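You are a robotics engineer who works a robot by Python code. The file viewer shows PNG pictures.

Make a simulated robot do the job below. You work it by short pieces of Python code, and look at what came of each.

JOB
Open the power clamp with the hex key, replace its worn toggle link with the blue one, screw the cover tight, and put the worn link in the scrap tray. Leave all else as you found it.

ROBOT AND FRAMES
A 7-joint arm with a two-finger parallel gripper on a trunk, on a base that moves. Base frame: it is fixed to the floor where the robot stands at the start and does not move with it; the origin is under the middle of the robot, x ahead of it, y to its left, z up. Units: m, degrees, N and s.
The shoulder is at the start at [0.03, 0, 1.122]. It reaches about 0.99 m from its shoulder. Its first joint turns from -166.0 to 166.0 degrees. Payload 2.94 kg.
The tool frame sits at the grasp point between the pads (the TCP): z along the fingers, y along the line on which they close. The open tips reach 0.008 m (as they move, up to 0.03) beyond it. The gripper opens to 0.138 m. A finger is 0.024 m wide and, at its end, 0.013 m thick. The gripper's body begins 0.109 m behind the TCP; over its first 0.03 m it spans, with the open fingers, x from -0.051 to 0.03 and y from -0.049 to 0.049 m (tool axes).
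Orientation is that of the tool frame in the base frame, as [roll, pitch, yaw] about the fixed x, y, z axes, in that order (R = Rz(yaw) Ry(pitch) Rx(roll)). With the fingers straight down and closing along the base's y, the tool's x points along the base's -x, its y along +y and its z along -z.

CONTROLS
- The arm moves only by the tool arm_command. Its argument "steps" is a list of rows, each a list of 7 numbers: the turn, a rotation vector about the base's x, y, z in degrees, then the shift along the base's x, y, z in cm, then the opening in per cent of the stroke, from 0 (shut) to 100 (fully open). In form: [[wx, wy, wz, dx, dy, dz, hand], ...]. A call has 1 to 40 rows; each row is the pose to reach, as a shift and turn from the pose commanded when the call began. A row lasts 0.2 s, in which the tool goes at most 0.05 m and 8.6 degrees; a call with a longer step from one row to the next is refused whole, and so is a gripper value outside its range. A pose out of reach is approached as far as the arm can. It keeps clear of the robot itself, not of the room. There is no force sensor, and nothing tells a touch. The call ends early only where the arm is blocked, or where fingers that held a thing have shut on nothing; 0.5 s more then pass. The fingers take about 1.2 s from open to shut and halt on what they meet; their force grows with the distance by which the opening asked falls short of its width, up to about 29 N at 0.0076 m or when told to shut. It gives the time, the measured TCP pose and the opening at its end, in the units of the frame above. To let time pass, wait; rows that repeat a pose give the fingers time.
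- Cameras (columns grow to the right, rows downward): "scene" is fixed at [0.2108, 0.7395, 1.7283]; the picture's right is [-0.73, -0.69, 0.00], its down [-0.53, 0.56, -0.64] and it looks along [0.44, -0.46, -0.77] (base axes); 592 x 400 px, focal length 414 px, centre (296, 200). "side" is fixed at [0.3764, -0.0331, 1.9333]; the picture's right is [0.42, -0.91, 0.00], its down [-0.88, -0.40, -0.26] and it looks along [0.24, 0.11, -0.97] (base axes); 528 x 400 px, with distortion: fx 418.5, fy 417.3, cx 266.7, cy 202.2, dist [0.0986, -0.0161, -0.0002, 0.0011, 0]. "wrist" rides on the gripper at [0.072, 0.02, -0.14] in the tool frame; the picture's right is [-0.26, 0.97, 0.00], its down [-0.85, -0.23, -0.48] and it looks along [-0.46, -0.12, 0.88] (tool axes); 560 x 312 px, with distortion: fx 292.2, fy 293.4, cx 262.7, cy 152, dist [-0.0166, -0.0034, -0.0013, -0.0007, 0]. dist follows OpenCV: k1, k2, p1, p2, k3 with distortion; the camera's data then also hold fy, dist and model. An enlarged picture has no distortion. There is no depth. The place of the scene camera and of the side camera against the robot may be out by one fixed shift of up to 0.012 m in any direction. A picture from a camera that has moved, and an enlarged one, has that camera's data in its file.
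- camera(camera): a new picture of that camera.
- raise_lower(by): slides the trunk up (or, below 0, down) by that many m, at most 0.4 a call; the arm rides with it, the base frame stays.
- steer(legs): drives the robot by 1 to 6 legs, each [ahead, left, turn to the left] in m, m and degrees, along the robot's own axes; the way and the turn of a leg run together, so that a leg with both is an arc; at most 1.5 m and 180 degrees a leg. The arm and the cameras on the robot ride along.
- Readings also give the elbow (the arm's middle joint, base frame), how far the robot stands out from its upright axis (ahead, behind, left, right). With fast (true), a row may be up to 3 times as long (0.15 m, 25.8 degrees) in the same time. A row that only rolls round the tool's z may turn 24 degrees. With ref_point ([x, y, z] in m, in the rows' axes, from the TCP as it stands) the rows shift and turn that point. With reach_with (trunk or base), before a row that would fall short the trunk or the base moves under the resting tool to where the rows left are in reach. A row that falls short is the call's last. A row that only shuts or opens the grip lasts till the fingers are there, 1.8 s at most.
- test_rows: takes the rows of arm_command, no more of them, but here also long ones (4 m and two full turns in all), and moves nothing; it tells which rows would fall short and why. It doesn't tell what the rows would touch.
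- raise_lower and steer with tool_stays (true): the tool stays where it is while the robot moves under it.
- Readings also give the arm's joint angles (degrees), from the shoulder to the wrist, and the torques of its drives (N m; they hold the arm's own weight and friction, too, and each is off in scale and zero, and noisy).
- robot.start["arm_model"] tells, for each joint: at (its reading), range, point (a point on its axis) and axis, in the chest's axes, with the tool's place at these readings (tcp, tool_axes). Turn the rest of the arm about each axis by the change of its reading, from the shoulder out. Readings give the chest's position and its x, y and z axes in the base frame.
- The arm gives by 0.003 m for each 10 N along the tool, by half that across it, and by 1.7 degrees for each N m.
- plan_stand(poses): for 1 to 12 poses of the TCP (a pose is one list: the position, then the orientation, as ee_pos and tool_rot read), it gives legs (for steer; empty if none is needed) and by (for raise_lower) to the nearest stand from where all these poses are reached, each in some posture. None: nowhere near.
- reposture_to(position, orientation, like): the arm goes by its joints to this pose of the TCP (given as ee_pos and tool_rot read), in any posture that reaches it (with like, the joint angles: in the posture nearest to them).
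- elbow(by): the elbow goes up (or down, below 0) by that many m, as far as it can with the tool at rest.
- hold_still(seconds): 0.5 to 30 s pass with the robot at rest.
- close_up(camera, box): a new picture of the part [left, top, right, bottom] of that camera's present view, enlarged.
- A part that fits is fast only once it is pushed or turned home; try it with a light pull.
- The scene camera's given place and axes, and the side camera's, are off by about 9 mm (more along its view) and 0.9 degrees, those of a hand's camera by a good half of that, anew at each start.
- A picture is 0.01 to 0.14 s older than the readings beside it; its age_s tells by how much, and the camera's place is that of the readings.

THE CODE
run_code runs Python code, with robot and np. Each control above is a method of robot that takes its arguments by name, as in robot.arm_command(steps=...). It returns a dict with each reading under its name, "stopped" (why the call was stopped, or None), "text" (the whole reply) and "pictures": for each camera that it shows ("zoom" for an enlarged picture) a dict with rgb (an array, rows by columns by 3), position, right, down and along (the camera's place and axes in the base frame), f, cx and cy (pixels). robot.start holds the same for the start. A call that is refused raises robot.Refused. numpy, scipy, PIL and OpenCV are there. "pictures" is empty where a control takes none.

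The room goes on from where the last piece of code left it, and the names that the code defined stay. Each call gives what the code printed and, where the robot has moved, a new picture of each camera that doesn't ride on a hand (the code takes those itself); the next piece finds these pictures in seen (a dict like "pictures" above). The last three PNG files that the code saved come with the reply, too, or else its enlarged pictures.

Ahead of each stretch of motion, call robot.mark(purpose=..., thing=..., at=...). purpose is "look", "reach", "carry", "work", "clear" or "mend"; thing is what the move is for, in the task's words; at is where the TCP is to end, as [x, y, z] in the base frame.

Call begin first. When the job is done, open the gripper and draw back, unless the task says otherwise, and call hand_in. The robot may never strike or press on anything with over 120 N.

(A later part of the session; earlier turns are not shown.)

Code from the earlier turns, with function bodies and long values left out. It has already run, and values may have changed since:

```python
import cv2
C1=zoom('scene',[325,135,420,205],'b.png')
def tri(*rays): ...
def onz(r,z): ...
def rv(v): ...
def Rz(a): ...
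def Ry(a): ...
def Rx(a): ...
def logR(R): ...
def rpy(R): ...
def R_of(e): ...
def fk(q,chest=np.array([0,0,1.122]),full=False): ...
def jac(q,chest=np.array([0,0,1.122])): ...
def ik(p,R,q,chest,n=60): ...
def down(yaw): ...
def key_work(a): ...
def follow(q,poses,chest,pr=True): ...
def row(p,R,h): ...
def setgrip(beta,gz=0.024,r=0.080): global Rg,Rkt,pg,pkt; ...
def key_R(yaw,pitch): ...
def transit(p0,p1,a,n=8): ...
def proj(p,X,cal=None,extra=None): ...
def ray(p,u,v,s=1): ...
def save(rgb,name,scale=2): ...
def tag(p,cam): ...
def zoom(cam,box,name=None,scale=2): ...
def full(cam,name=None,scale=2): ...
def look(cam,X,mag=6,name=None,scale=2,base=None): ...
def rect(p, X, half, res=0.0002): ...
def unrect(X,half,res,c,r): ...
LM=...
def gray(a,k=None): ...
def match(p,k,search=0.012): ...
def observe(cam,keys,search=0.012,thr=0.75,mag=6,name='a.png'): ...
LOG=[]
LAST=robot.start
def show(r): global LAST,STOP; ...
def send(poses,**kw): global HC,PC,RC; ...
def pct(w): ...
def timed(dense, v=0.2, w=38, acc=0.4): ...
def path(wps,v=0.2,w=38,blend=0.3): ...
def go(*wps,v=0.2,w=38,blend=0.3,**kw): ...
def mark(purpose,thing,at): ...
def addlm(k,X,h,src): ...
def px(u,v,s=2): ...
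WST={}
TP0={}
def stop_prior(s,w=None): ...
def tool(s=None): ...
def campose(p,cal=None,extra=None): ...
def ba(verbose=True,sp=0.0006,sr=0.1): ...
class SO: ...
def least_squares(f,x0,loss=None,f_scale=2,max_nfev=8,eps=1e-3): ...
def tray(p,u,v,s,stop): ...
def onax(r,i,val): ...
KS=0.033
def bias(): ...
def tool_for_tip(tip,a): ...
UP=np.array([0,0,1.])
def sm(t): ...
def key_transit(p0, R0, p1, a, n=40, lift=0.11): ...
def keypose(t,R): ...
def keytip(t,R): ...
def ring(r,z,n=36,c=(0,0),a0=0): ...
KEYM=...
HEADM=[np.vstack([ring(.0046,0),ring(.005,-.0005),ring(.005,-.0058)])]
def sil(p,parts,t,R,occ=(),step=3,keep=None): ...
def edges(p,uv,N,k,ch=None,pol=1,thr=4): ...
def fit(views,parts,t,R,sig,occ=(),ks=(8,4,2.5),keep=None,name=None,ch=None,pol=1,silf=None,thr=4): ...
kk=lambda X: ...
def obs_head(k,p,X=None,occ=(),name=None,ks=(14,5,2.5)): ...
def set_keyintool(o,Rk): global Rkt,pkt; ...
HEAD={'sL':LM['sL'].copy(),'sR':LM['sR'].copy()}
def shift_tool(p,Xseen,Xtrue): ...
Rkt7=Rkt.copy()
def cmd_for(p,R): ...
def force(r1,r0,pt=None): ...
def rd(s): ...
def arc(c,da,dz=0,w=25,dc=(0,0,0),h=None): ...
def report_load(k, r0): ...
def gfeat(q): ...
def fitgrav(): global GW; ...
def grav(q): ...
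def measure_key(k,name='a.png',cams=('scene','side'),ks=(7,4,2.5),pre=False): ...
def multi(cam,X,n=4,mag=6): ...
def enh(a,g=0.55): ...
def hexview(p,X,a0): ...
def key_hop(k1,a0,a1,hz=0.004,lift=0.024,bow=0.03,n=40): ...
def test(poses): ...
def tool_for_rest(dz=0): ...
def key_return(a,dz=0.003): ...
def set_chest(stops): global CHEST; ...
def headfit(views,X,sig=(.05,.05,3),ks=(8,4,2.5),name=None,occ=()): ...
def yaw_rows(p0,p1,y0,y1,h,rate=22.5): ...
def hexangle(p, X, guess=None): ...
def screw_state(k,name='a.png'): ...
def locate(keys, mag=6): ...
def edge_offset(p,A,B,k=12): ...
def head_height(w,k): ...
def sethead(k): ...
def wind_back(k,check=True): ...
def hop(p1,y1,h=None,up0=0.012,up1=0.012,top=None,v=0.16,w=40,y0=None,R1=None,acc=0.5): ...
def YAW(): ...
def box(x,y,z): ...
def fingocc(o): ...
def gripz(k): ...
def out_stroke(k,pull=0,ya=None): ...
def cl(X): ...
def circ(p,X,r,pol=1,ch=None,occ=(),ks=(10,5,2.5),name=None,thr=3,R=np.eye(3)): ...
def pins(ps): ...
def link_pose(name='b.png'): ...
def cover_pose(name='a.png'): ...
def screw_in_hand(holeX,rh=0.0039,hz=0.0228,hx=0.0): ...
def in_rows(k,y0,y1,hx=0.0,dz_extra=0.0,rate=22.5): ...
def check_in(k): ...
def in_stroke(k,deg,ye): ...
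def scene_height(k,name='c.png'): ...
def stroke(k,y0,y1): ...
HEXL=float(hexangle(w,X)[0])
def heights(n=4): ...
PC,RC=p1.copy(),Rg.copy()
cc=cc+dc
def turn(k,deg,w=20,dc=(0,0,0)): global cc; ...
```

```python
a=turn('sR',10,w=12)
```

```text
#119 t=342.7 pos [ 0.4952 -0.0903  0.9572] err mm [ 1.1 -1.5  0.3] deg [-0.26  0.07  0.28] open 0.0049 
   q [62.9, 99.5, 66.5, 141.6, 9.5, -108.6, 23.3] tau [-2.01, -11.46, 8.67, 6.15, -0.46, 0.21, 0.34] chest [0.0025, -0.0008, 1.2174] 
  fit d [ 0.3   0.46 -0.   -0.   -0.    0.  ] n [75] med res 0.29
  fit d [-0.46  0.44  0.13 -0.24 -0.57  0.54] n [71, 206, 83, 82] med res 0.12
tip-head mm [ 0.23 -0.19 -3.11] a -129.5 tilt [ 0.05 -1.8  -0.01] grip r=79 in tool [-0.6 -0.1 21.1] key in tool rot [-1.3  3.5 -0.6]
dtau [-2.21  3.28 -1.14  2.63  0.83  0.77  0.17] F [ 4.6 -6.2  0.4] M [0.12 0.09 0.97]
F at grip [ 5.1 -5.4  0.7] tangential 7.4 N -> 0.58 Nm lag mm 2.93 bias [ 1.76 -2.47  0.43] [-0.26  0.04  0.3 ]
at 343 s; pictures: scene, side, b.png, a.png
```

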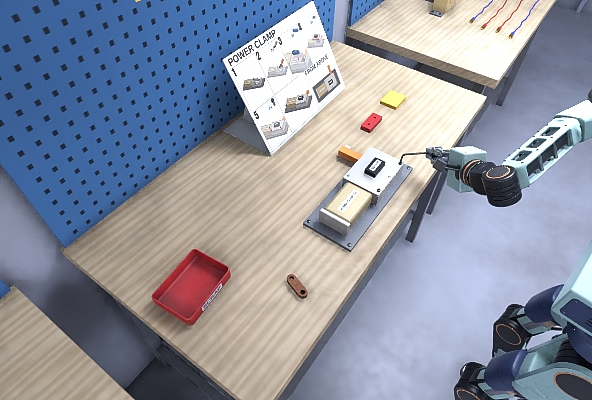

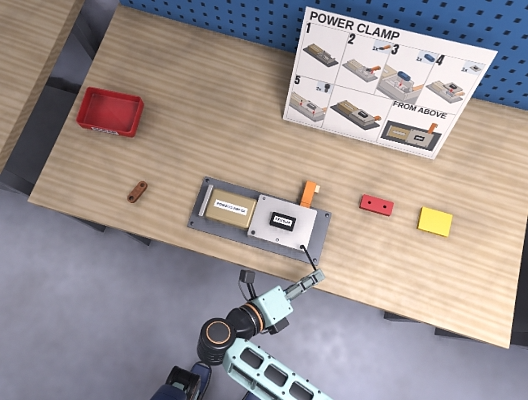

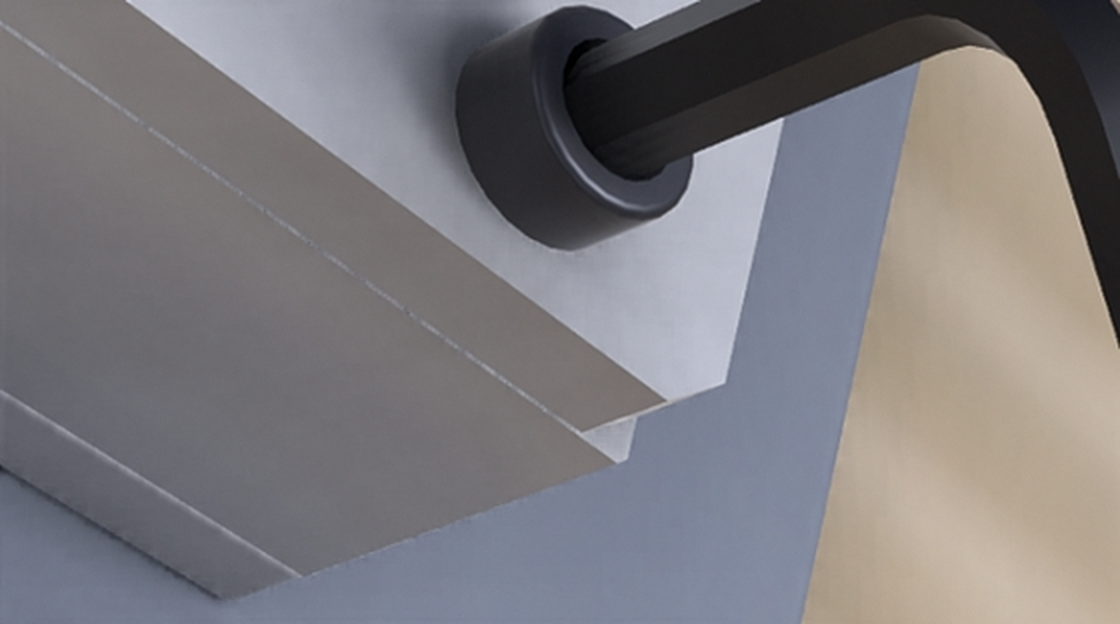

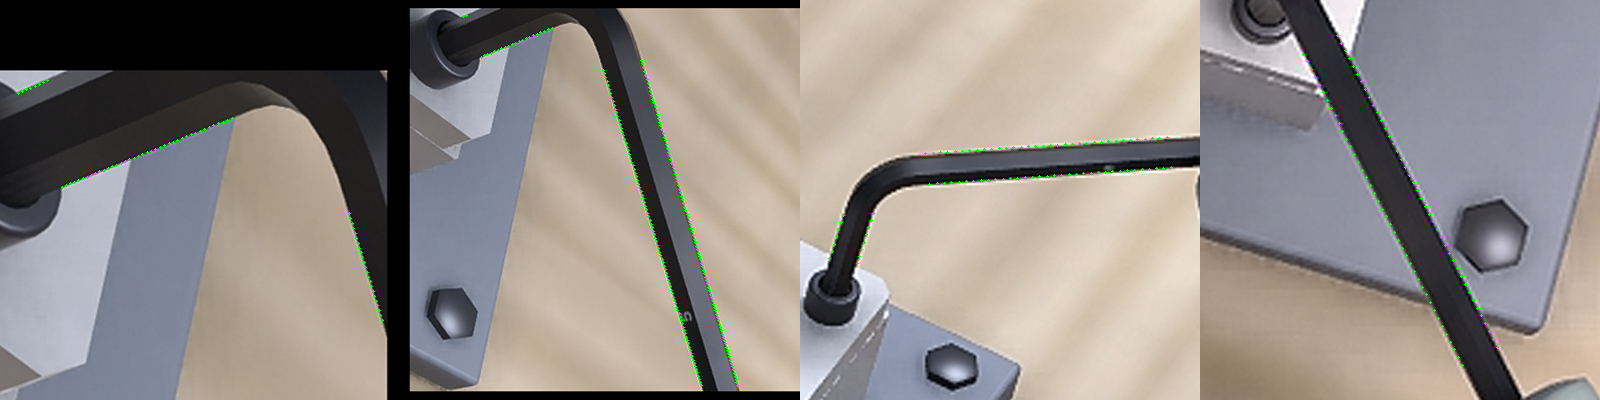

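```python
def tq(s,k):
    r=rd(s);t=np.array(r['ee_pos']);Rr=R_of(r['tool_rot']);g=t+Rr[:,2]*0.020
    d=g-LM[k];a=np.degrees(np.arctan2(d[1],d[0]));tang=np.array([-np.sin(np.radians(a)),np.cos(np.radians(a)),0])
    p,R,J=jac(r['joint angles'],np.array(r['chest position']));dt=np.array(r['joint torques'])-grav(r['joint angles'])
    Jv=J[:3]+np.cross(J[3:].T,g-p).T;ww=1/np.array([.6,.8,.6,.6,.25,.25,.15])
    F=-np.linalg.lstsq(Jv.T*ww[:,None],dt*ww,rcond=None)[0]
    L=[x for x in LOG if x['stop']==s][0]
    lag=(tool(s)[0]-L['PC'])@tang*1000 if s in TP0 else np.nan
    print(s,'a %.1f'%a,'F',F.round(1),'T %.2f'%(F@tang*.079),'lag %.2f / %.2f'%(lag,(t-L['PC'])@tang*1000),dt.round(2))
for s in range(7,15):tq(s,'sR')
for s in range(15,20):tq(s,'sL')
for s in range(112,120):tq(s,'sR')
c=multi('scene',LM['sR'],4);ims=[]
for p in (C1,c):
    u,v=proj(p,LM['sR']-UP*0.003);S=16
    ims.append(cv2.warpAffine(p['rgb'],np.array([[S,0,300-u*S],[0,S,300-v*S]],float),(600,600),flags=cv2.INTER_CUBIC))
im=np.hstack(ims)
for y in range(0,600,50):cv2.line(im,(0,y),(1200,y),(0,255,0),1)
save(im,'a.png',1)
o,Rk=keypose(*tool());keep=lambda V:V[2]>-0.003
occ=[o+V@Rk.T for V in KEYM]
X0,_=fit([C1],HEADM,LM['sR'],np.eye(3),[.3,.3,3,.01,.01,.01],ks=(8,5,3),keep=keep,occ=occ)
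X,_=fit([c],HEADM,X0,np.eye(3),[.1,.1,3,.001,.001,.001],ks=(8,5,3),keep=keep,occ=occ,name='b.png')
```

```text
7 a -111.6 F [-0.8  0.3  0.2] T -0.07 lag 0.52 / 1.00 [ 0.47  0.12  0.54 -0.37  0.05  0.07  0.01]
8 a -112.4 F [ 0.1  0.1 -0.1] T 0.00 lag 0.60 / 0.81 [ 0.22 -0.33  0.09 -0.04  0.02  0.03 -0.04]
9 a -113.6 F [-0.1 -0.1  0.1] T -0.00 lag -0.29 / -0.04 [-0.21  0.84 -0.    0.03 -0.04 -0.07  0.02]
10 a -113.0 F [-0.1 -0.3  0.1] T 0.00 lag -0.04 / 0.02 [ 0.11  0.1   0.11  0.14  0.    0.19 -0.  ]
11 a -114.0 F [-1.4 -1.4  5. ] T -0.06 lag -0.94 / -1.42 [-0.57  2.03 -2.48 -0.01  0.74  0.67 -0.17]
12 a -113.7 F [-1.  -0.   0.6] T -0.07 lag -0.32 / -0.75 [-0.43  0.23  0.27 -0.28  0.1  -0.03 -0.02]
13 a -98.1 F [-1.2  0.5  0.2] T -0.10 lag -0.56 / -1.18 [-0.05 -0.28  0.38 -0.54  0.05 -0.26 -0.03]
14 a -23.7 F [-0.9  1.6  1. ] T 0.09 lag -0.30 / -0.99 [ 1.16 -0.11 -0.17 -0.48 -0.43 -0.52 -0.12]
15 a -171.4 F [-0.1  0.6  0.3] T -0.05 lag 0.25 / 1.54 [ 0.35 -0.24 -0.24  0.39 -0.01  0.04 -0.03]
16 a -172.3 F [-0.5  1.1  2.3] T -0.09 lag 0.47 / -0.09 [-0.32  1.47 -1.31  0.21 -0.06  0.31 -0.06]
17 a -172.6 F [-1.7  2.3  2.6] T -0.20 lag -0.58 / -0.80 [ 0.76  0.82 -1.46 -0.13 -0.22  0.31 -0.02]
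18 a -164.2 F [-0.7  1.7 -0.5] T -0.14 lag -0.68 / -0.19 [ 0.4  -0.69 -1.27 -0.17  0.02 -0.33  0.1 ]
19 a -82.1 F [-2.9 -1.4  2.2] T -0.24 lag 0.05 / 0.35 [-0.68  1.51  0.85 -0.42  0.06 -0.11 -0.05]
112 a -52.4 F [-0.5 -0.3  0. ] T -0.05 lag 0.08 / -0.21 [-0.53 -0.17  0.21 -0.47 -0.18  0.1   0.04]
113 a -52.1 F [-1.4 -0.5  0.4] T -0.12 lag 0.58 / -0.07 [-0.15  0.7   0.84 -0.12 -0.12 -0.18 -0.04]
114 a -52.3 F [-1.2  2.1  0.2] T 0.03 lag 0.36 / -0.49 [ 1.45 -0.06  0.29 -1.36 -0.11 -0.74 -0.12]
115 a -66.3 F [-0.6  1.8  1.1] T 0.02 lag -0.16 / -0.56 [ 1.31  0.54 -0.28 -1.   -0.27 -0.74 -0.16]
116 a -85.1 F [ 2.2 -0.6  0.6] T 0.17 lag 1.15 / 1.01 [ 0.19  1.52 -0.79  0.89  0.17 -0.1   0.12]
117 a -106.6 F [ 2.8 -2.8  2.2] T 0.28 lag 1.66 / 1.40 [-1.    1.22 -2.6   1.41  0.84  0.42  0.16]
118 a -121.5 F [ 4.9 -4.4  2.5] T 0.51 lag 1.72 / 1.58 [-1.34  2.49 -2.4   2.51  1.35  0.87  0.16]
119 a -131.4 F [ 5.1 -5.4  0.7] T 0.59 lag 2.96 / 1.83 [-2.21  3.28 -1.14  2.63  0.83  0.77  0.17]
  fit d [-0.    0.   -0.31 -0.    0.   -0.  ] n [9] med res 0.01
  fit d [ 0.    0.   -0.11 -0.   -0.   -0.  ] n [9] med res 0.23
at 343 s; pictures: a.png, b.png
```

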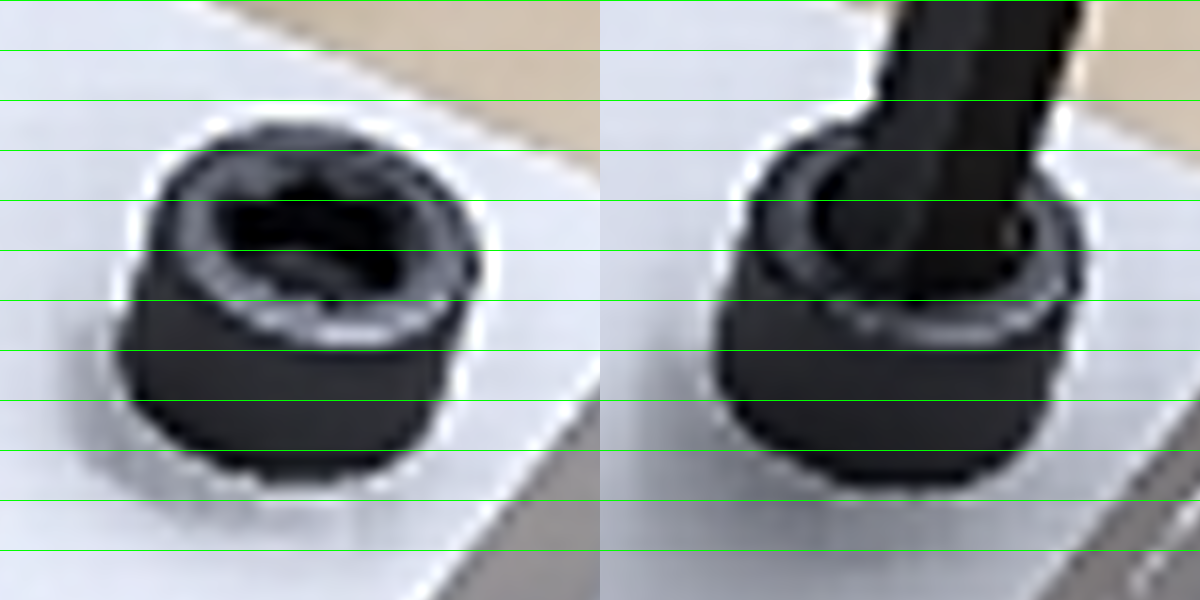

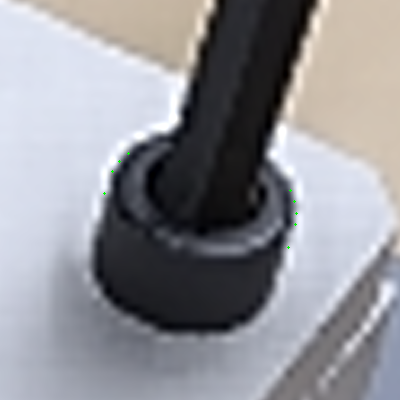

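```python
W119=WL
a=turn('sR',-6,w=12)
```

```text
#120 t=344.1 pos [ 0.4996 -0.0963  0.9579] err mm [ 0.1 -0.7  1. ] deg [-0.25  0.27 -0.3 ] open 0.0049 
   q [67.2, 96.2, 64.5, 143.2, 8.2, -100.1, 21.7] tau [-1.07, -14.29, 10.48, 3.96, -1.34, 0.51, 0.11] chest [0.002, -0.0006, 1.2174] 
  fit d [ 0.39 -0.09 -0.   -0.   -0.   -0.  ] n [68] med res 0.27
  fit d [ 0.57 -0.47  0.44 -1.12 -1.88 -0.87] n [58, 201, 81, 82] med res 0.12
tip-head mm [ 0.21 -0.08 -3.2 ] a -125.0 tilt [-0.83 -3.45 -0.04] grip r=79 in tool [-0.6 -0.1 20.6] key in tool rot [-3.5  2.9 -0.4]
dtau [-1.27  0.42  0.7   0.52  0.01  1.02 -0.06] F [-2.  -2.2  0.9] M [-0.07 -0.12 -0.17]
F at grip [-2.1 -2.6  1. ] tangential -0.2 N -> -0.02 Nm lag mm 0.17 bias [-0.14 -0.49 -0.05] [-0.15  0.22 -0.31]
at 344 s; pictures: scene, side, b.png, a.png
```

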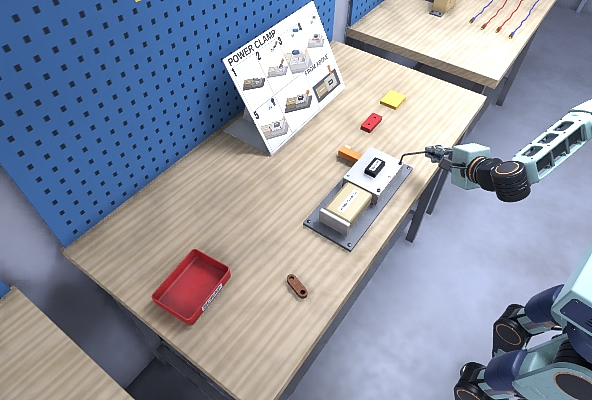

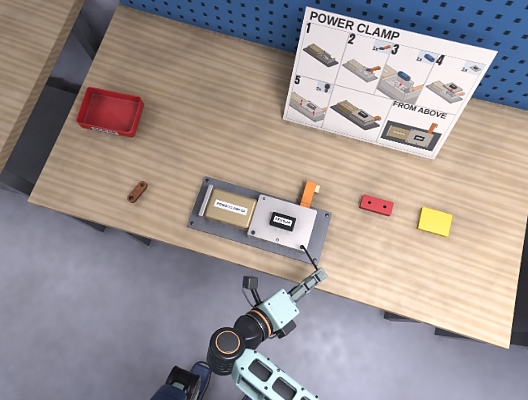

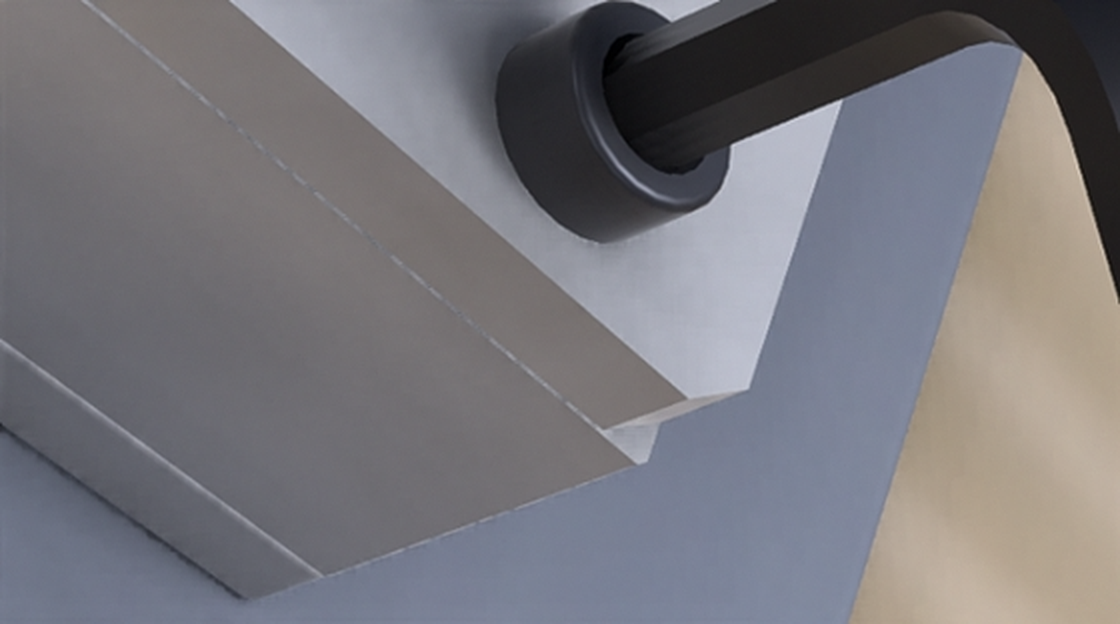

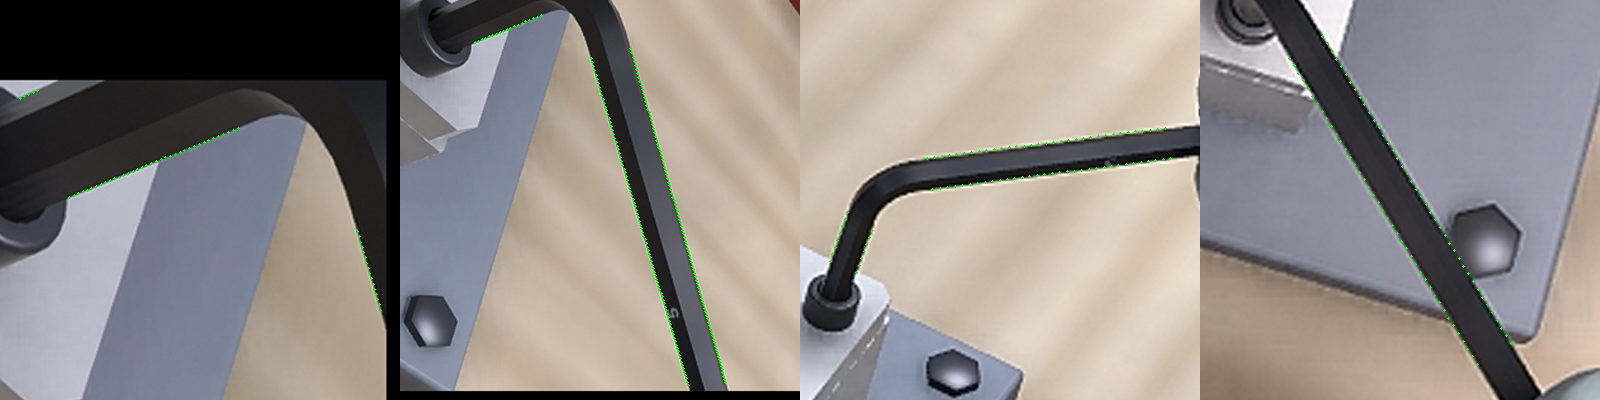

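```python
print([(j['range']) for j in robot.start['arm_model']['joints']] if 'joints' in robot.start['arm_model'] else robot.start['arm_model'])
for d in (26,46,60):
    print(d,end=' ');test(arc(cc,-d,w=15))
pics=[(n,v.get('cam'),v.get('stop'),round(v['f'])) for n,v in globals().items() if isinstance(v,dict) and 'rgb' in v]
print([p for p in pics if p[2] is not None and p[2]<25])
ims=[cv2.resize(WST[s]['rgb'][0:70,140:250],None,fx=3,fy=3,interpolation=cv2.INTER_CUBIC) for s in (10,12,13,14,15,17,18,19,112,115,116,119)]
for im in ims:cv2.line(im,(225,0),(225,209),(0,255,0),1)
save(np.vstack([np.hstack(ims[i:i+4]) for i in (0,4,8)]),'a.png',1)
for s in (7,10,12,13,14,15,17,18,19,112,114,115,116,117,118,119,120):
    g=gray(WST[s]['rgb']).astype(float)[18:26,195:240];bg=np.percentile(g,75,axis=1)[:,None];wgt=np.clip((bg*0.75-g)/(bg*0.25),0,1);print(s,round((wgt*np.arange(195,240)).sum()/wgt.sum(),2),end=' | ')
```

```text
{'at': [-6.74, 0.54, 35.2, 107.93, -0.33, 71.63, 42.04], 'range': [[-164.0, 164.0], [-84.0, 118.0], [-147.0, 147.0], [2.0, 147.0], [-164.0, 164.0], [-115.0, 115.0], [-172.0, 172.0]], 'point': [[0.03, 0.0, -0.14], [0.03, 0.0, 0.0], [0.031, 0.0001, 0.108], [0.0588, 0.0233, 0.3597], [0.1459, 0.1015, 0.3569], [0.3136, 0.2528, 0.2819], [0.3136, 0.2528, 0.2119]], 'axis': [[0.0, 0.0, -1.0], [-0.1174, 0.9931, 0.0], [0.0093, 0.0011, 1.0], [-0.6683, 0.7438, 0.0054], [0.7048, 0.6355, -0.3151], [-0.6697, 0.7426, -0.0001], [0.0001, 0.0, -1.0]], 'slides': [False, False, False, False, False, False, False], 'tcp': [0.3136, 0.2528, 0.0099], 'tool_axes': [[-1.0, 0.0, -0.0001], [0.0, 1.0, 0.0], [0.0001, 0.0, -1.0]]}
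26 every row is in reach
46 every row is in reach
60 every row is in reach
[('WR2', 'wrist', 2, 1711), ('WF2', 'wrist', 2, 1167), ('WP2', 'wrist', 2, 906), ('WK3', 'wrist', 3, 1708), ('WT3', 'wrist', 3, 1166), ('WT4', 'wrist', 4, 1166), ('WT5', 'wrist', 5, 1166), ('WT6', 'wrist', 6, 1166), ('WK6', 'wrist', 6, 1700), ('WK7', 'wrist', 7, 1692), ('W24R', 'wrist', 24, 1758), ('W24L', 'wrist', 24, 1730), ('W24S', 'wrist', 24, 1012)]
7 214.36 | 10 214.22 | 12 215.32 | 13 218.44 | 14 228.29 | 15 221.39 | 17 221.44 | 18 222.84 | 19 219.36 | 112 218.63 | 114 218.93 | 115 219.5 | 116 218.95 | 117 216.75 | 118 216.66 | 119 217.26 | 120 218.47 |
at 344 s; pictures: scene, side, a.png
```

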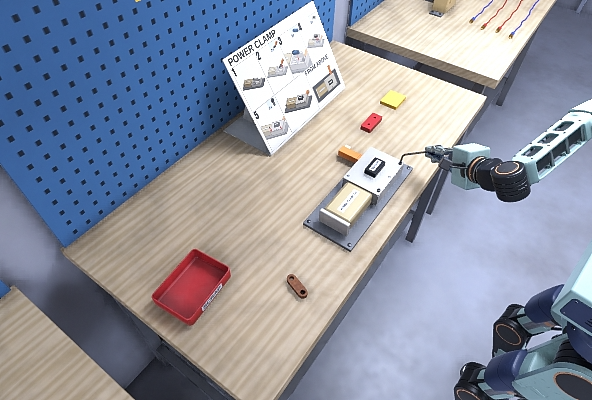

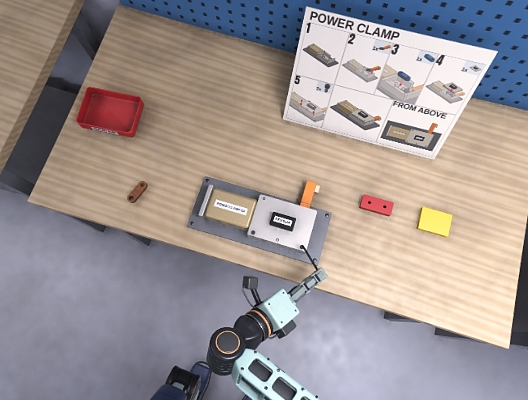

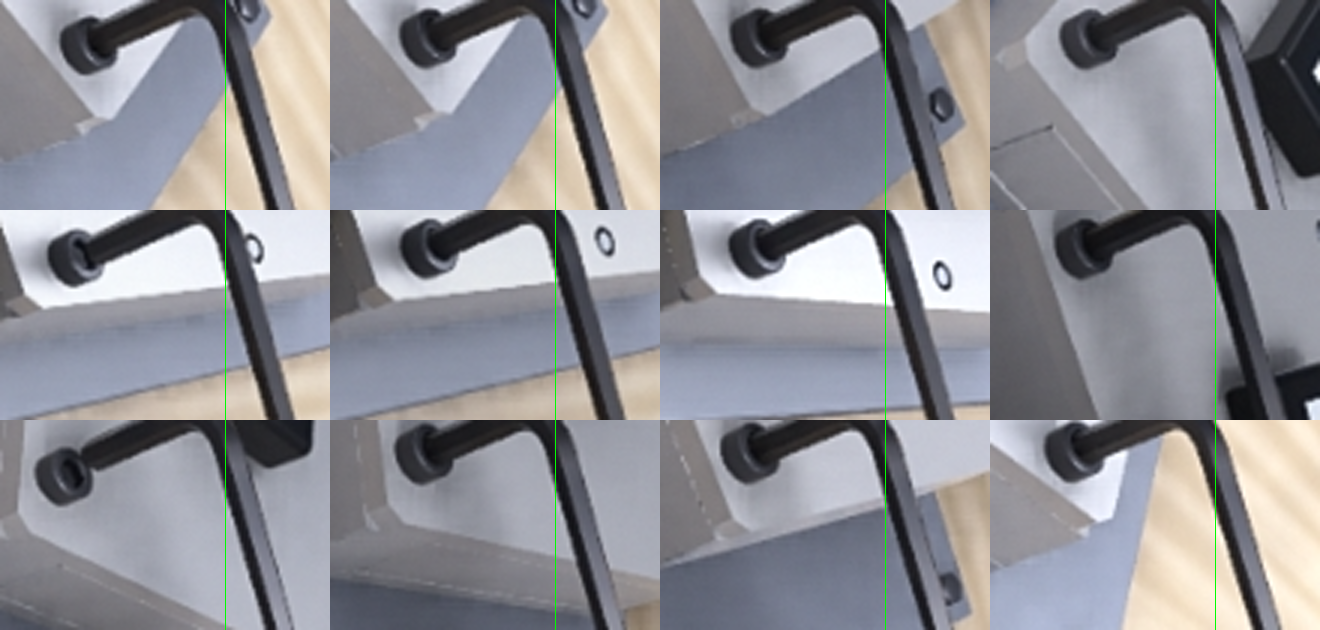

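```python
Rkt=(rv(np.array([-0.5,2.9,-0.1]))@Rkt7.T).T;pkt=np.array([0,.079,0])-Rkt@np.array([-0.0006,0,0.0206])
print(logR(Rkt.T@Rkt7))
aL=HEXL-120
P=key_hop('sL',-125,aL,hz=0.004)
print(np.round([keytip(p,R) for p,R,h in P],4))
if test(P):
    mark('carry','hex key',P[-1][0]);send(P)
    o,Rk,a=measure_key('sL');report_load('sL',None)
```

```text
[-0.5  2.9 -0.1]
[[ 0.5606 -0.0388  0.9178]
 [ 0.5606 -0.0388  0.9218]
 [ 0.5613 -0.0373  0.9274]
 [ 0.5657 -0.0312  0.9351]
 [ 0.5756 -0.0153  0.9414]
 [ 0.5826  0.0044  0.9443]
 [ 0.5822  0.0279  0.9445]
 [ 0.5715  0.0519  0.9417]
 [ 0.5555  0.072   0.9352]
 [ 0.547   0.0809  0.9278]
 [ 0.5455  0.0823  0.9228]]
every row is in reach
#121 t=346.8 pos [ 0.5427 -0.0001  0.9652] err mm [ 0.7 -0.2 -0.9] deg [-0.15 -0.31  0.35] open 0.0049 
   q [76.6, 83.8, 64.1, 138.9, 4.9, -43.3, 3.4] tau [0.57, -13.71, 10.9, 2.23, -1.02, -0.14, 0.19] chest [0.0024, -0.0007, 1.214] 
  fit d [-0.37  0.28 -0.    0.    0.    0.  ] n [74] med res 0.37
  fit d [-0.63 -0.25  0.7   0.37 -1.94 -0.23] n [101, 205, 77, 80] med res 0.12
tip-head mm [2.03 0.15 3.72] a -79.9 tilt [ 0.29 -2.26  0.  ] grip r=79 in tool [-0.6  0.1 19.4] key in tool rot [-2.5  2.7 -0.2]
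dtau [ 0.37  1.03  0.17 -0.02 -0.09 -0.08  0.02] F [-0.  -0.1 -0.1] M [0.   0.09 0.08]
at 347 s; pictures: scene, side, b.png, a.png
```

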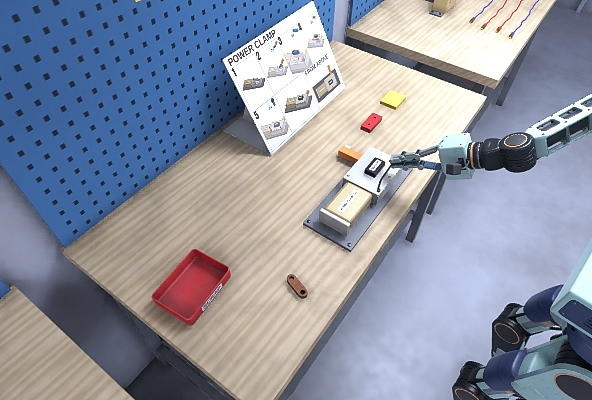

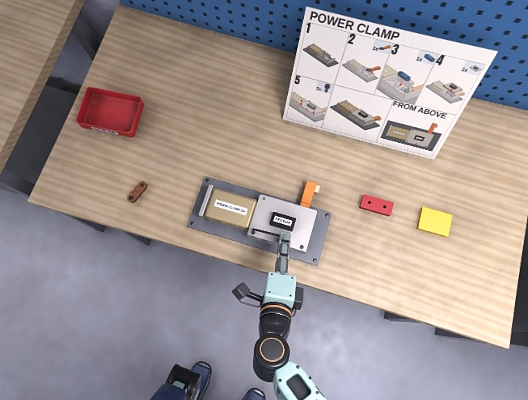

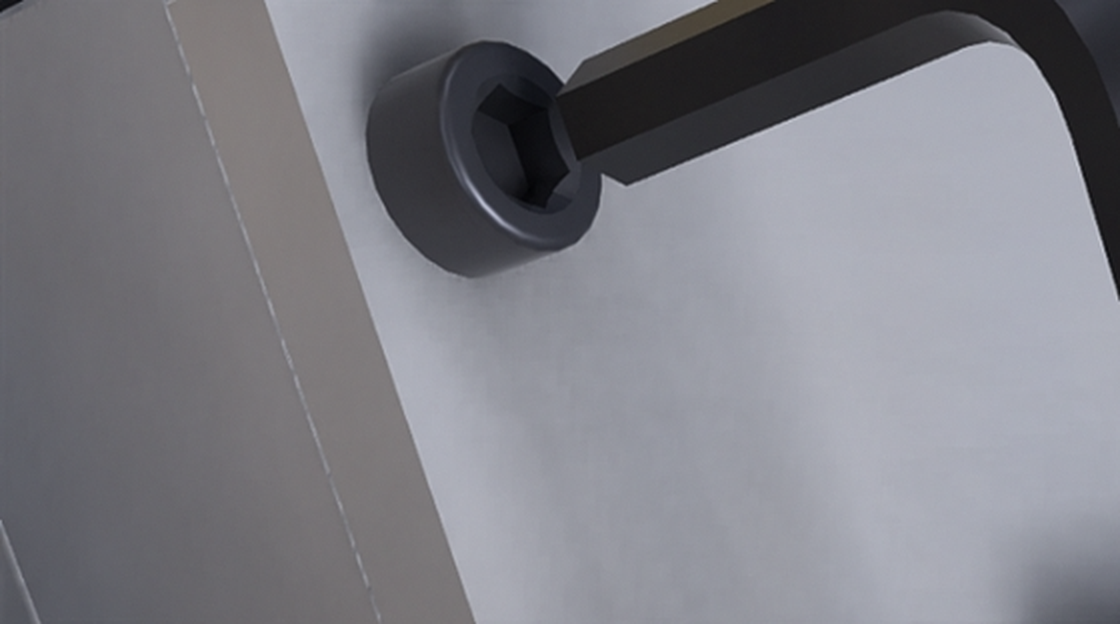

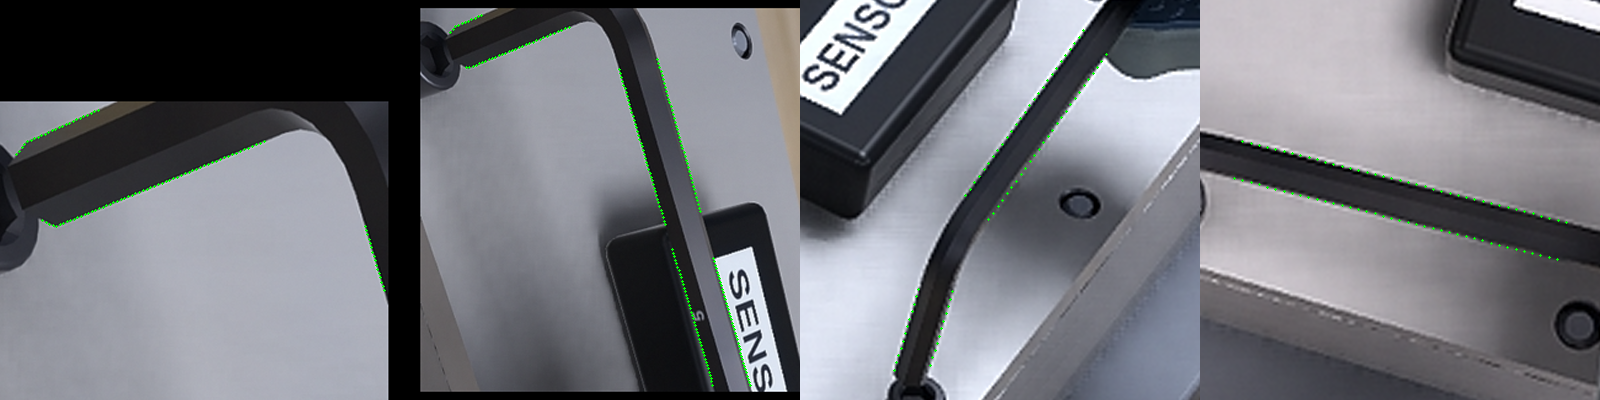

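```python
tip=o+Rk[:,0]*KS;d=tip-HEAD['sL'];dR=rv(-np.array([0.25,-2.0,0]))
c0=keytip(PC,RC);p=c0+dR@(PC-c0)+np.array([-d[0]*0.9,-d[1],-0.003])
mark('work','left cover screw',p-UP*0.004)
go((p,dR@RC,0),v=0.02)
o,Rk,a=measure_key('sL');report_load('sL',None)
s=multi('side',LM['sR'],4);print('right hex',hexangle(s,LM['sR']));save(hexview(s,LM['sR'],hexangle(s,LM['sR'])[0]),'c.png',1)
```

```text
#122 t=347.6 pos [ 0.5417 -0.0001  0.9643] err mm [ 0.  -0.2  0.8] deg [ 0.05 -0.15 -0.05] open 0.0049 
   q [75.3, 81.6, 64.6, 138.6, 8.6, -43.1, 3.9] tau [0.79, -15.06, 11.03, 1.42, -0.86, 0.01, 0.17] chest [0.0023, -0.0007, 1.214] 
  fit d [-0.66 -0.02 -0.    0.   -0.    0.  ] n [73] med res 0.30
  fit d [ 0.75  0.26 -0.67  0.16 -0.4   0.07] n [83, 115, 71, 81] med res 0.12
tip-head mm [0.66 0.18 1.83] a -80.2 tilt [ 0.33 -0.46 -0.  ] grip r=79 in tool [-0.6 -0.1 20.6] key in tool rot [-2.9  2.8 -0.2]
dtau [ 0.59 -0.17  0.31 -0.43  0.05  0.07 -0.  ] F [-0.1  1.3 -0.6] M [-0.16 -0.14 -0.3 ]
right hex (np.float32(57.49341), np.float32(0.3639115))
at 348 s; pictures: scene, side, b.png, a.png, c.png
```

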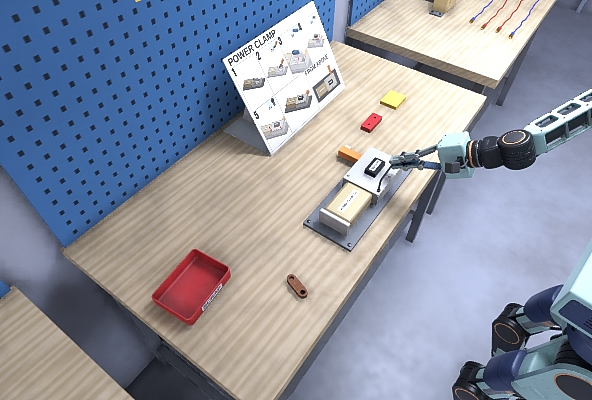

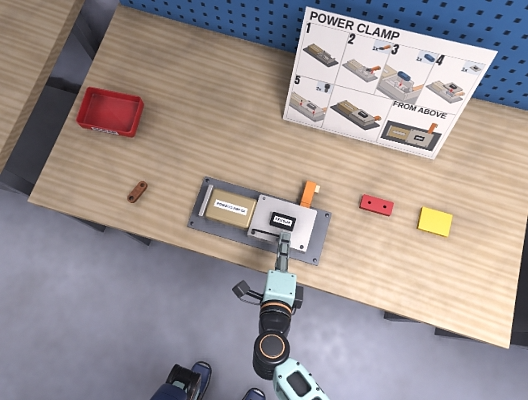

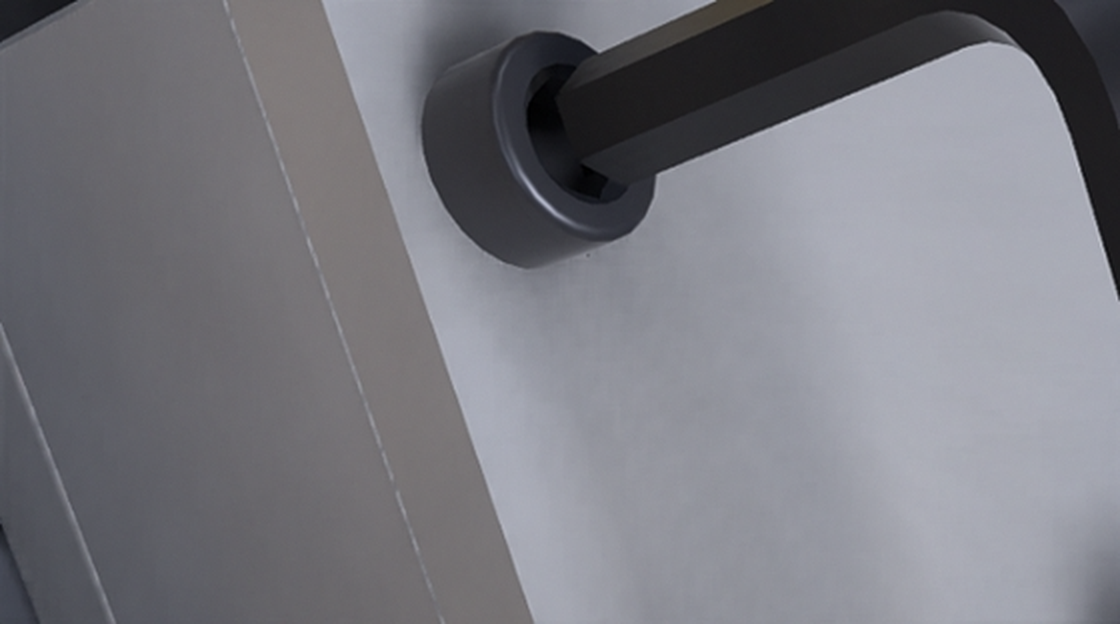

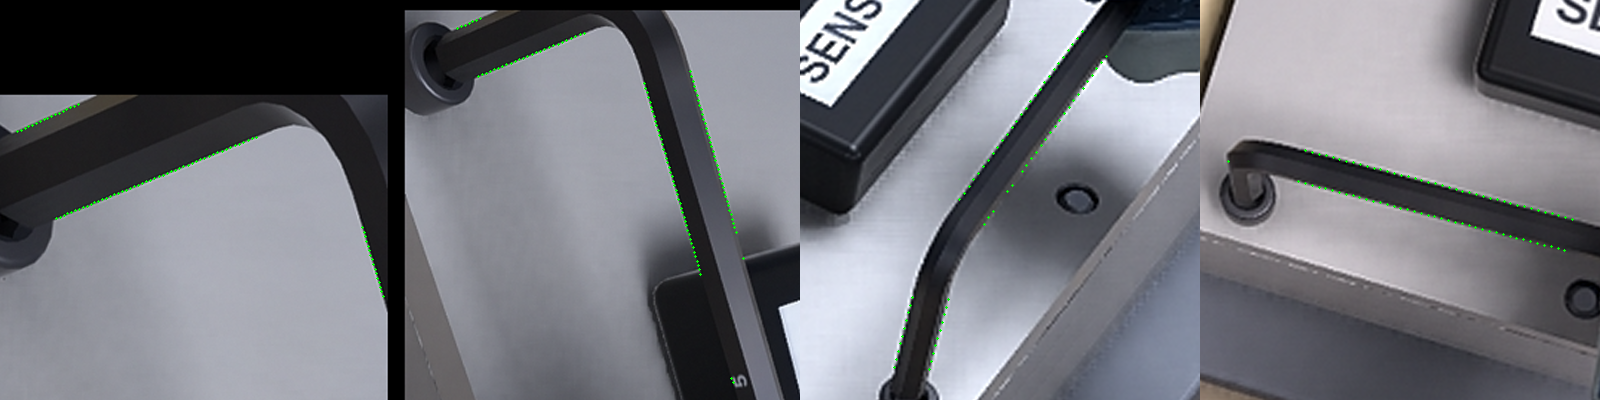

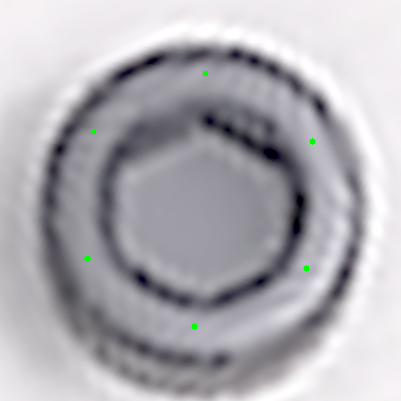

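```python
go((PC+np.array([-0.55,-0.15,-1.5])*1e-3,RC,0),(PC+np.array([-0.55,-0.15,-5.0])*1e-3,RC,0),v=0.012)
o,Rk,a=measure_key('sL');report_load('sL',None)
cc=keytip(PC,RC);print((cc-HEAD['sL'])*1000)
for d in (95,105,115):
    print(d,end=' ');test(arc(cc,-d,w=20))
```

```text
#123 t=349.0 pos [ 0.543  -0.0002  0.9589] err mm [ 1.9 -0.2  0.4] deg [ 0.46 -0.15  0.14] open 0.0049 
   q [75.4, 82.6, 63.8, 138.2, 7.6, -42.8, 3.8] tau [0.53, -13.85, 9.36, 1.5, -0.81, -0.16, 0.09] chest [0.0022, -0.0006, 1.214] 
  fit d [ 0.84  0.83  0.    0.   -0.    0.  ] n [62] med res 0.31
  fit d [-0.33 -0.05  0.37 -0.15  0.54 -0.  ] n [57, 124, 63, 78] med res 0.09
tip-head mm [ 0.1   0.05 -3.25] a -80.1 tilt [ 0.58  0.04 -0.  ] grip r=79 in tool [-0.5  0.1 20.1] key in tool rot [-2.3  2.8 -0.2]
dtau [ 0.33  1.06 -1.36 -0.55  0.09 -0.12 -0.08] F [-1.1 -0.3  2.8] M [-0.12  0.12 -0.04]
[-1.5461 -0.1244 -3.5777]
95 every row is in reach
105 every row is in reach
115 every row is in reach
at 349 s; pictures: scene, side, b.png, a.png
```

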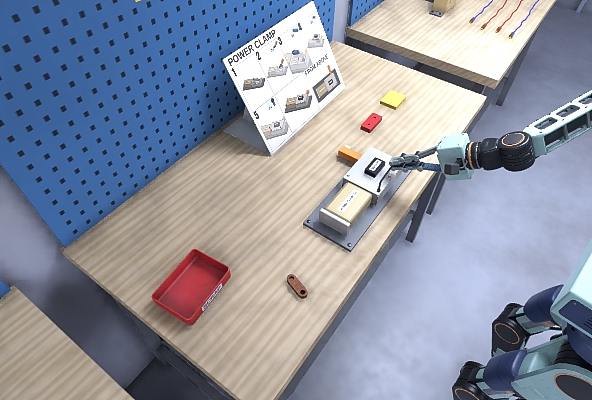

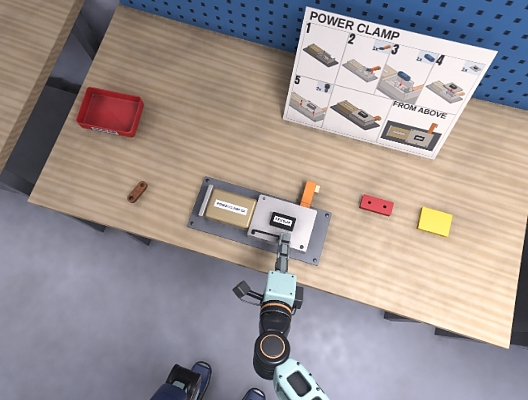

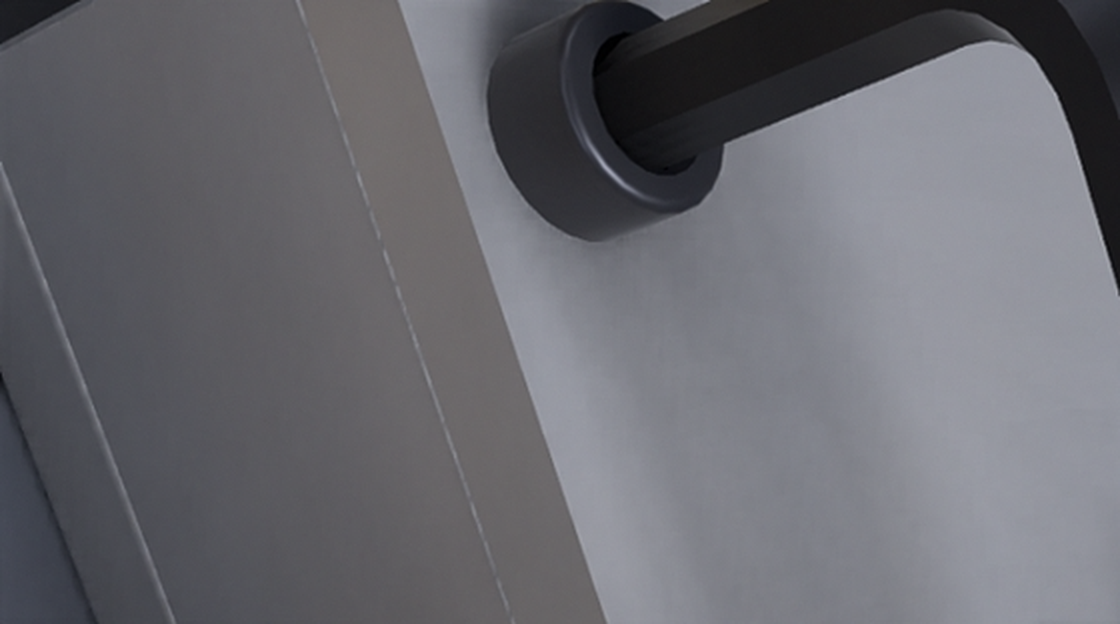

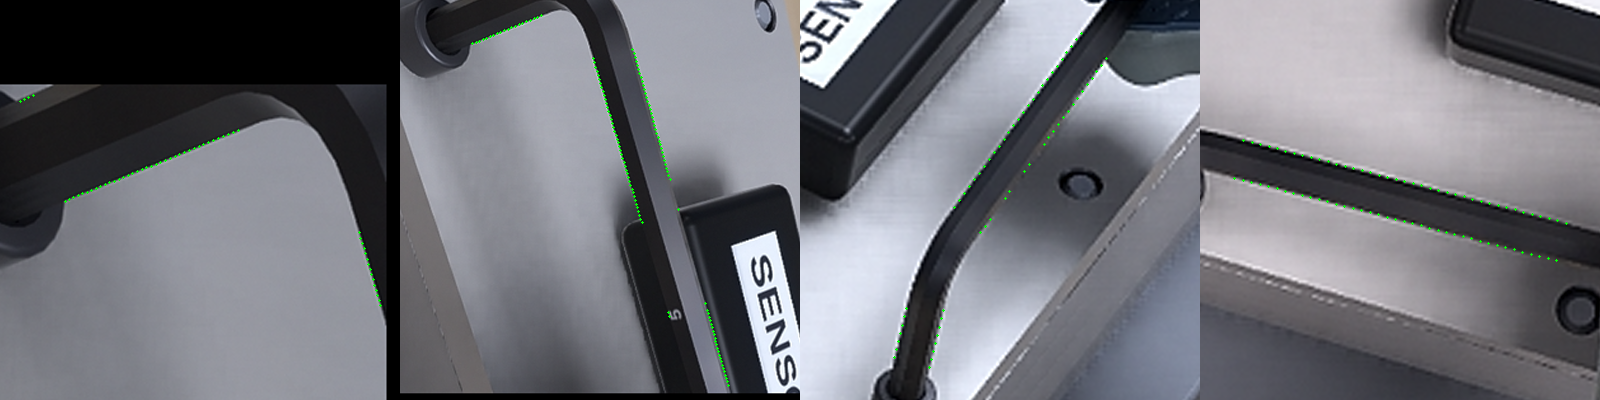

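```python
a=turn('sL',55,w=25,dc=(0.0006,0.0006,0))
```

```text
#124 t=352.0 pos [0.4758 0.0375 0.9576] err mm [ 0.2 -0.5 -0.9] deg [-0.53 -0.02  0.24] open 0.0049 
   q [25.0, 80.2, 62.8, 134.0, 48.1, -114.6, 61.5] tau [0.12, -15.09, 8.27, 2.16, -0.13, -0.5, 0.2] chest [0.0008, 0.0004, 1.2164] 
  fit d [-0.91  0.96 -0.   -0.   -0.   -0.  ] n [62] med res 0.28
  fit d [-0.29  0.48 -0.1  -0.28 -0.79  0.88] n [59, 199, 87, 77] med res 0.12
tip-head mm [ 0.21 -0.3  -3.41] a -134.0 tilt [-0.46 -0.8  -0.  ] grip r=79 in tool [-0.5 -0.1 20.9] key in tool rot [-3.1  3.7 -0.4]
dtau [-0.08  2.06 -0.85  1.11  0.53  0.86  0.03] F [ 1.9 -0.7  2.8] M [-0.22  0.19  0.1 ]
F at grip [ 1.7 -0.6  3.4] tangential 1.6 N -> 0.13 Nm lag mm 1.51 bias [ 1.12 -1.01  0.56] [-0.42 -0.03  0.19]
at 352 s; pictures: scene, side, b.png, a.png
```

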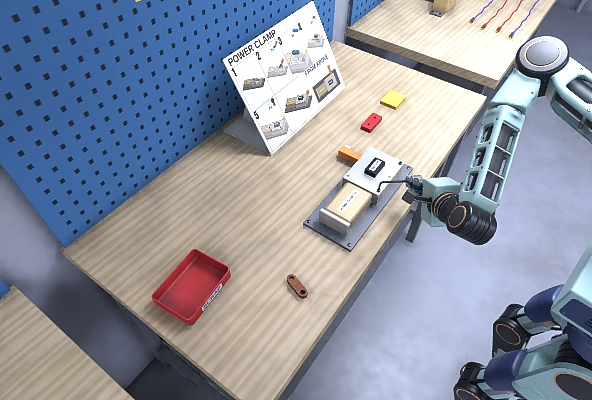

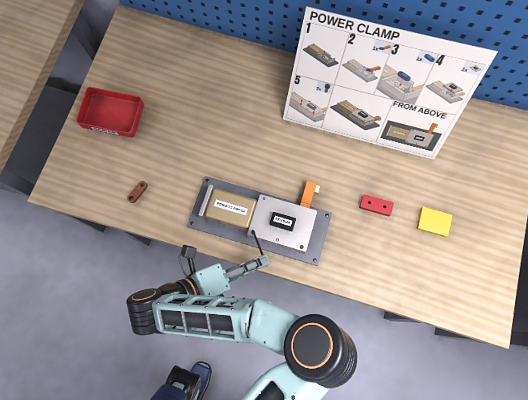

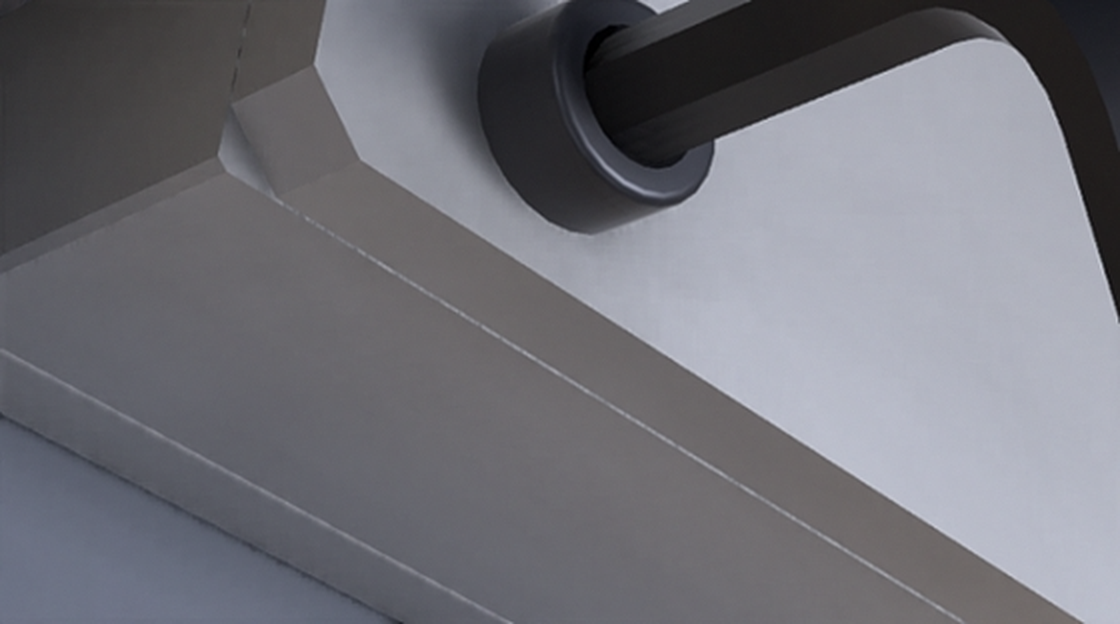

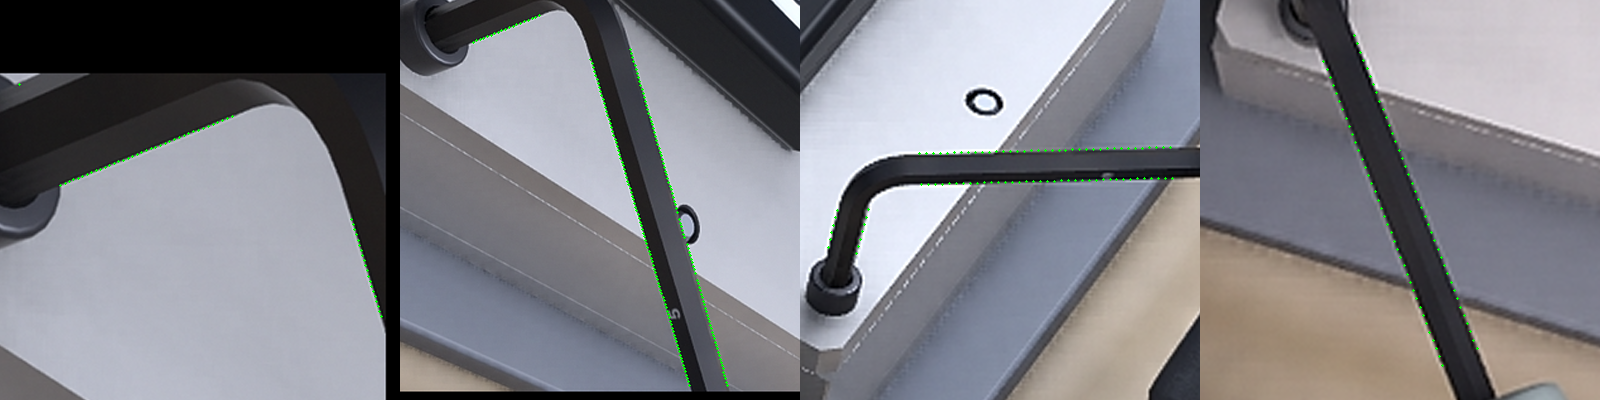

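```python
a=turn('sL',35,w=20,dc=(0.0003,0.0004,0.0002))
```

```text
#125 t=354.6 pos [0.4624 0.0827 0.9584] err mm [-0.3 -3.3 -0.3] deg [-0.55  0.67  0.14] open 0.0049 
   q [3.0, 75.3, 58.0, 103.8, 87.2, -113.6, 81.4] tau [-3.12, -20.04, 11.59, -1.13, -0.1, -0.72, 0.46] chest [0.0014, -0.0015, 1.2192] 
  fit d [-0.59  0.96 -0.   -0.    0.    0.  ] n [67] med res 0.23
  fit d [-0.41  1.93  0.32  0.22 -0.27  1.62] n [69, 200, 58, 77] med res 0.12
tip-head mm [ 0.08 -0.49 -3.55] a -167.4 tilt [-0.87 -0.36 -0.  ] grip r=79 in tool [-0.5 -0.  21.2] key in tool rot [-2.9  5.3 -0.9]
dtau [-3.32  0.89  2.69  0.09  0.14  0.84  0.29] F [ 2.1 -7.1 -1. ] M [0.13 0.15 0.82]
F at grip [ 2.  -7.  -0.7] tangential 7.2 N -> 0.57 Nm lag mm 3.53 bias [ 1.05 -3.38  0.36] [-0.63  0.55  0.19]
at 355 s; pictures: scene, side, b.png, a.png
```

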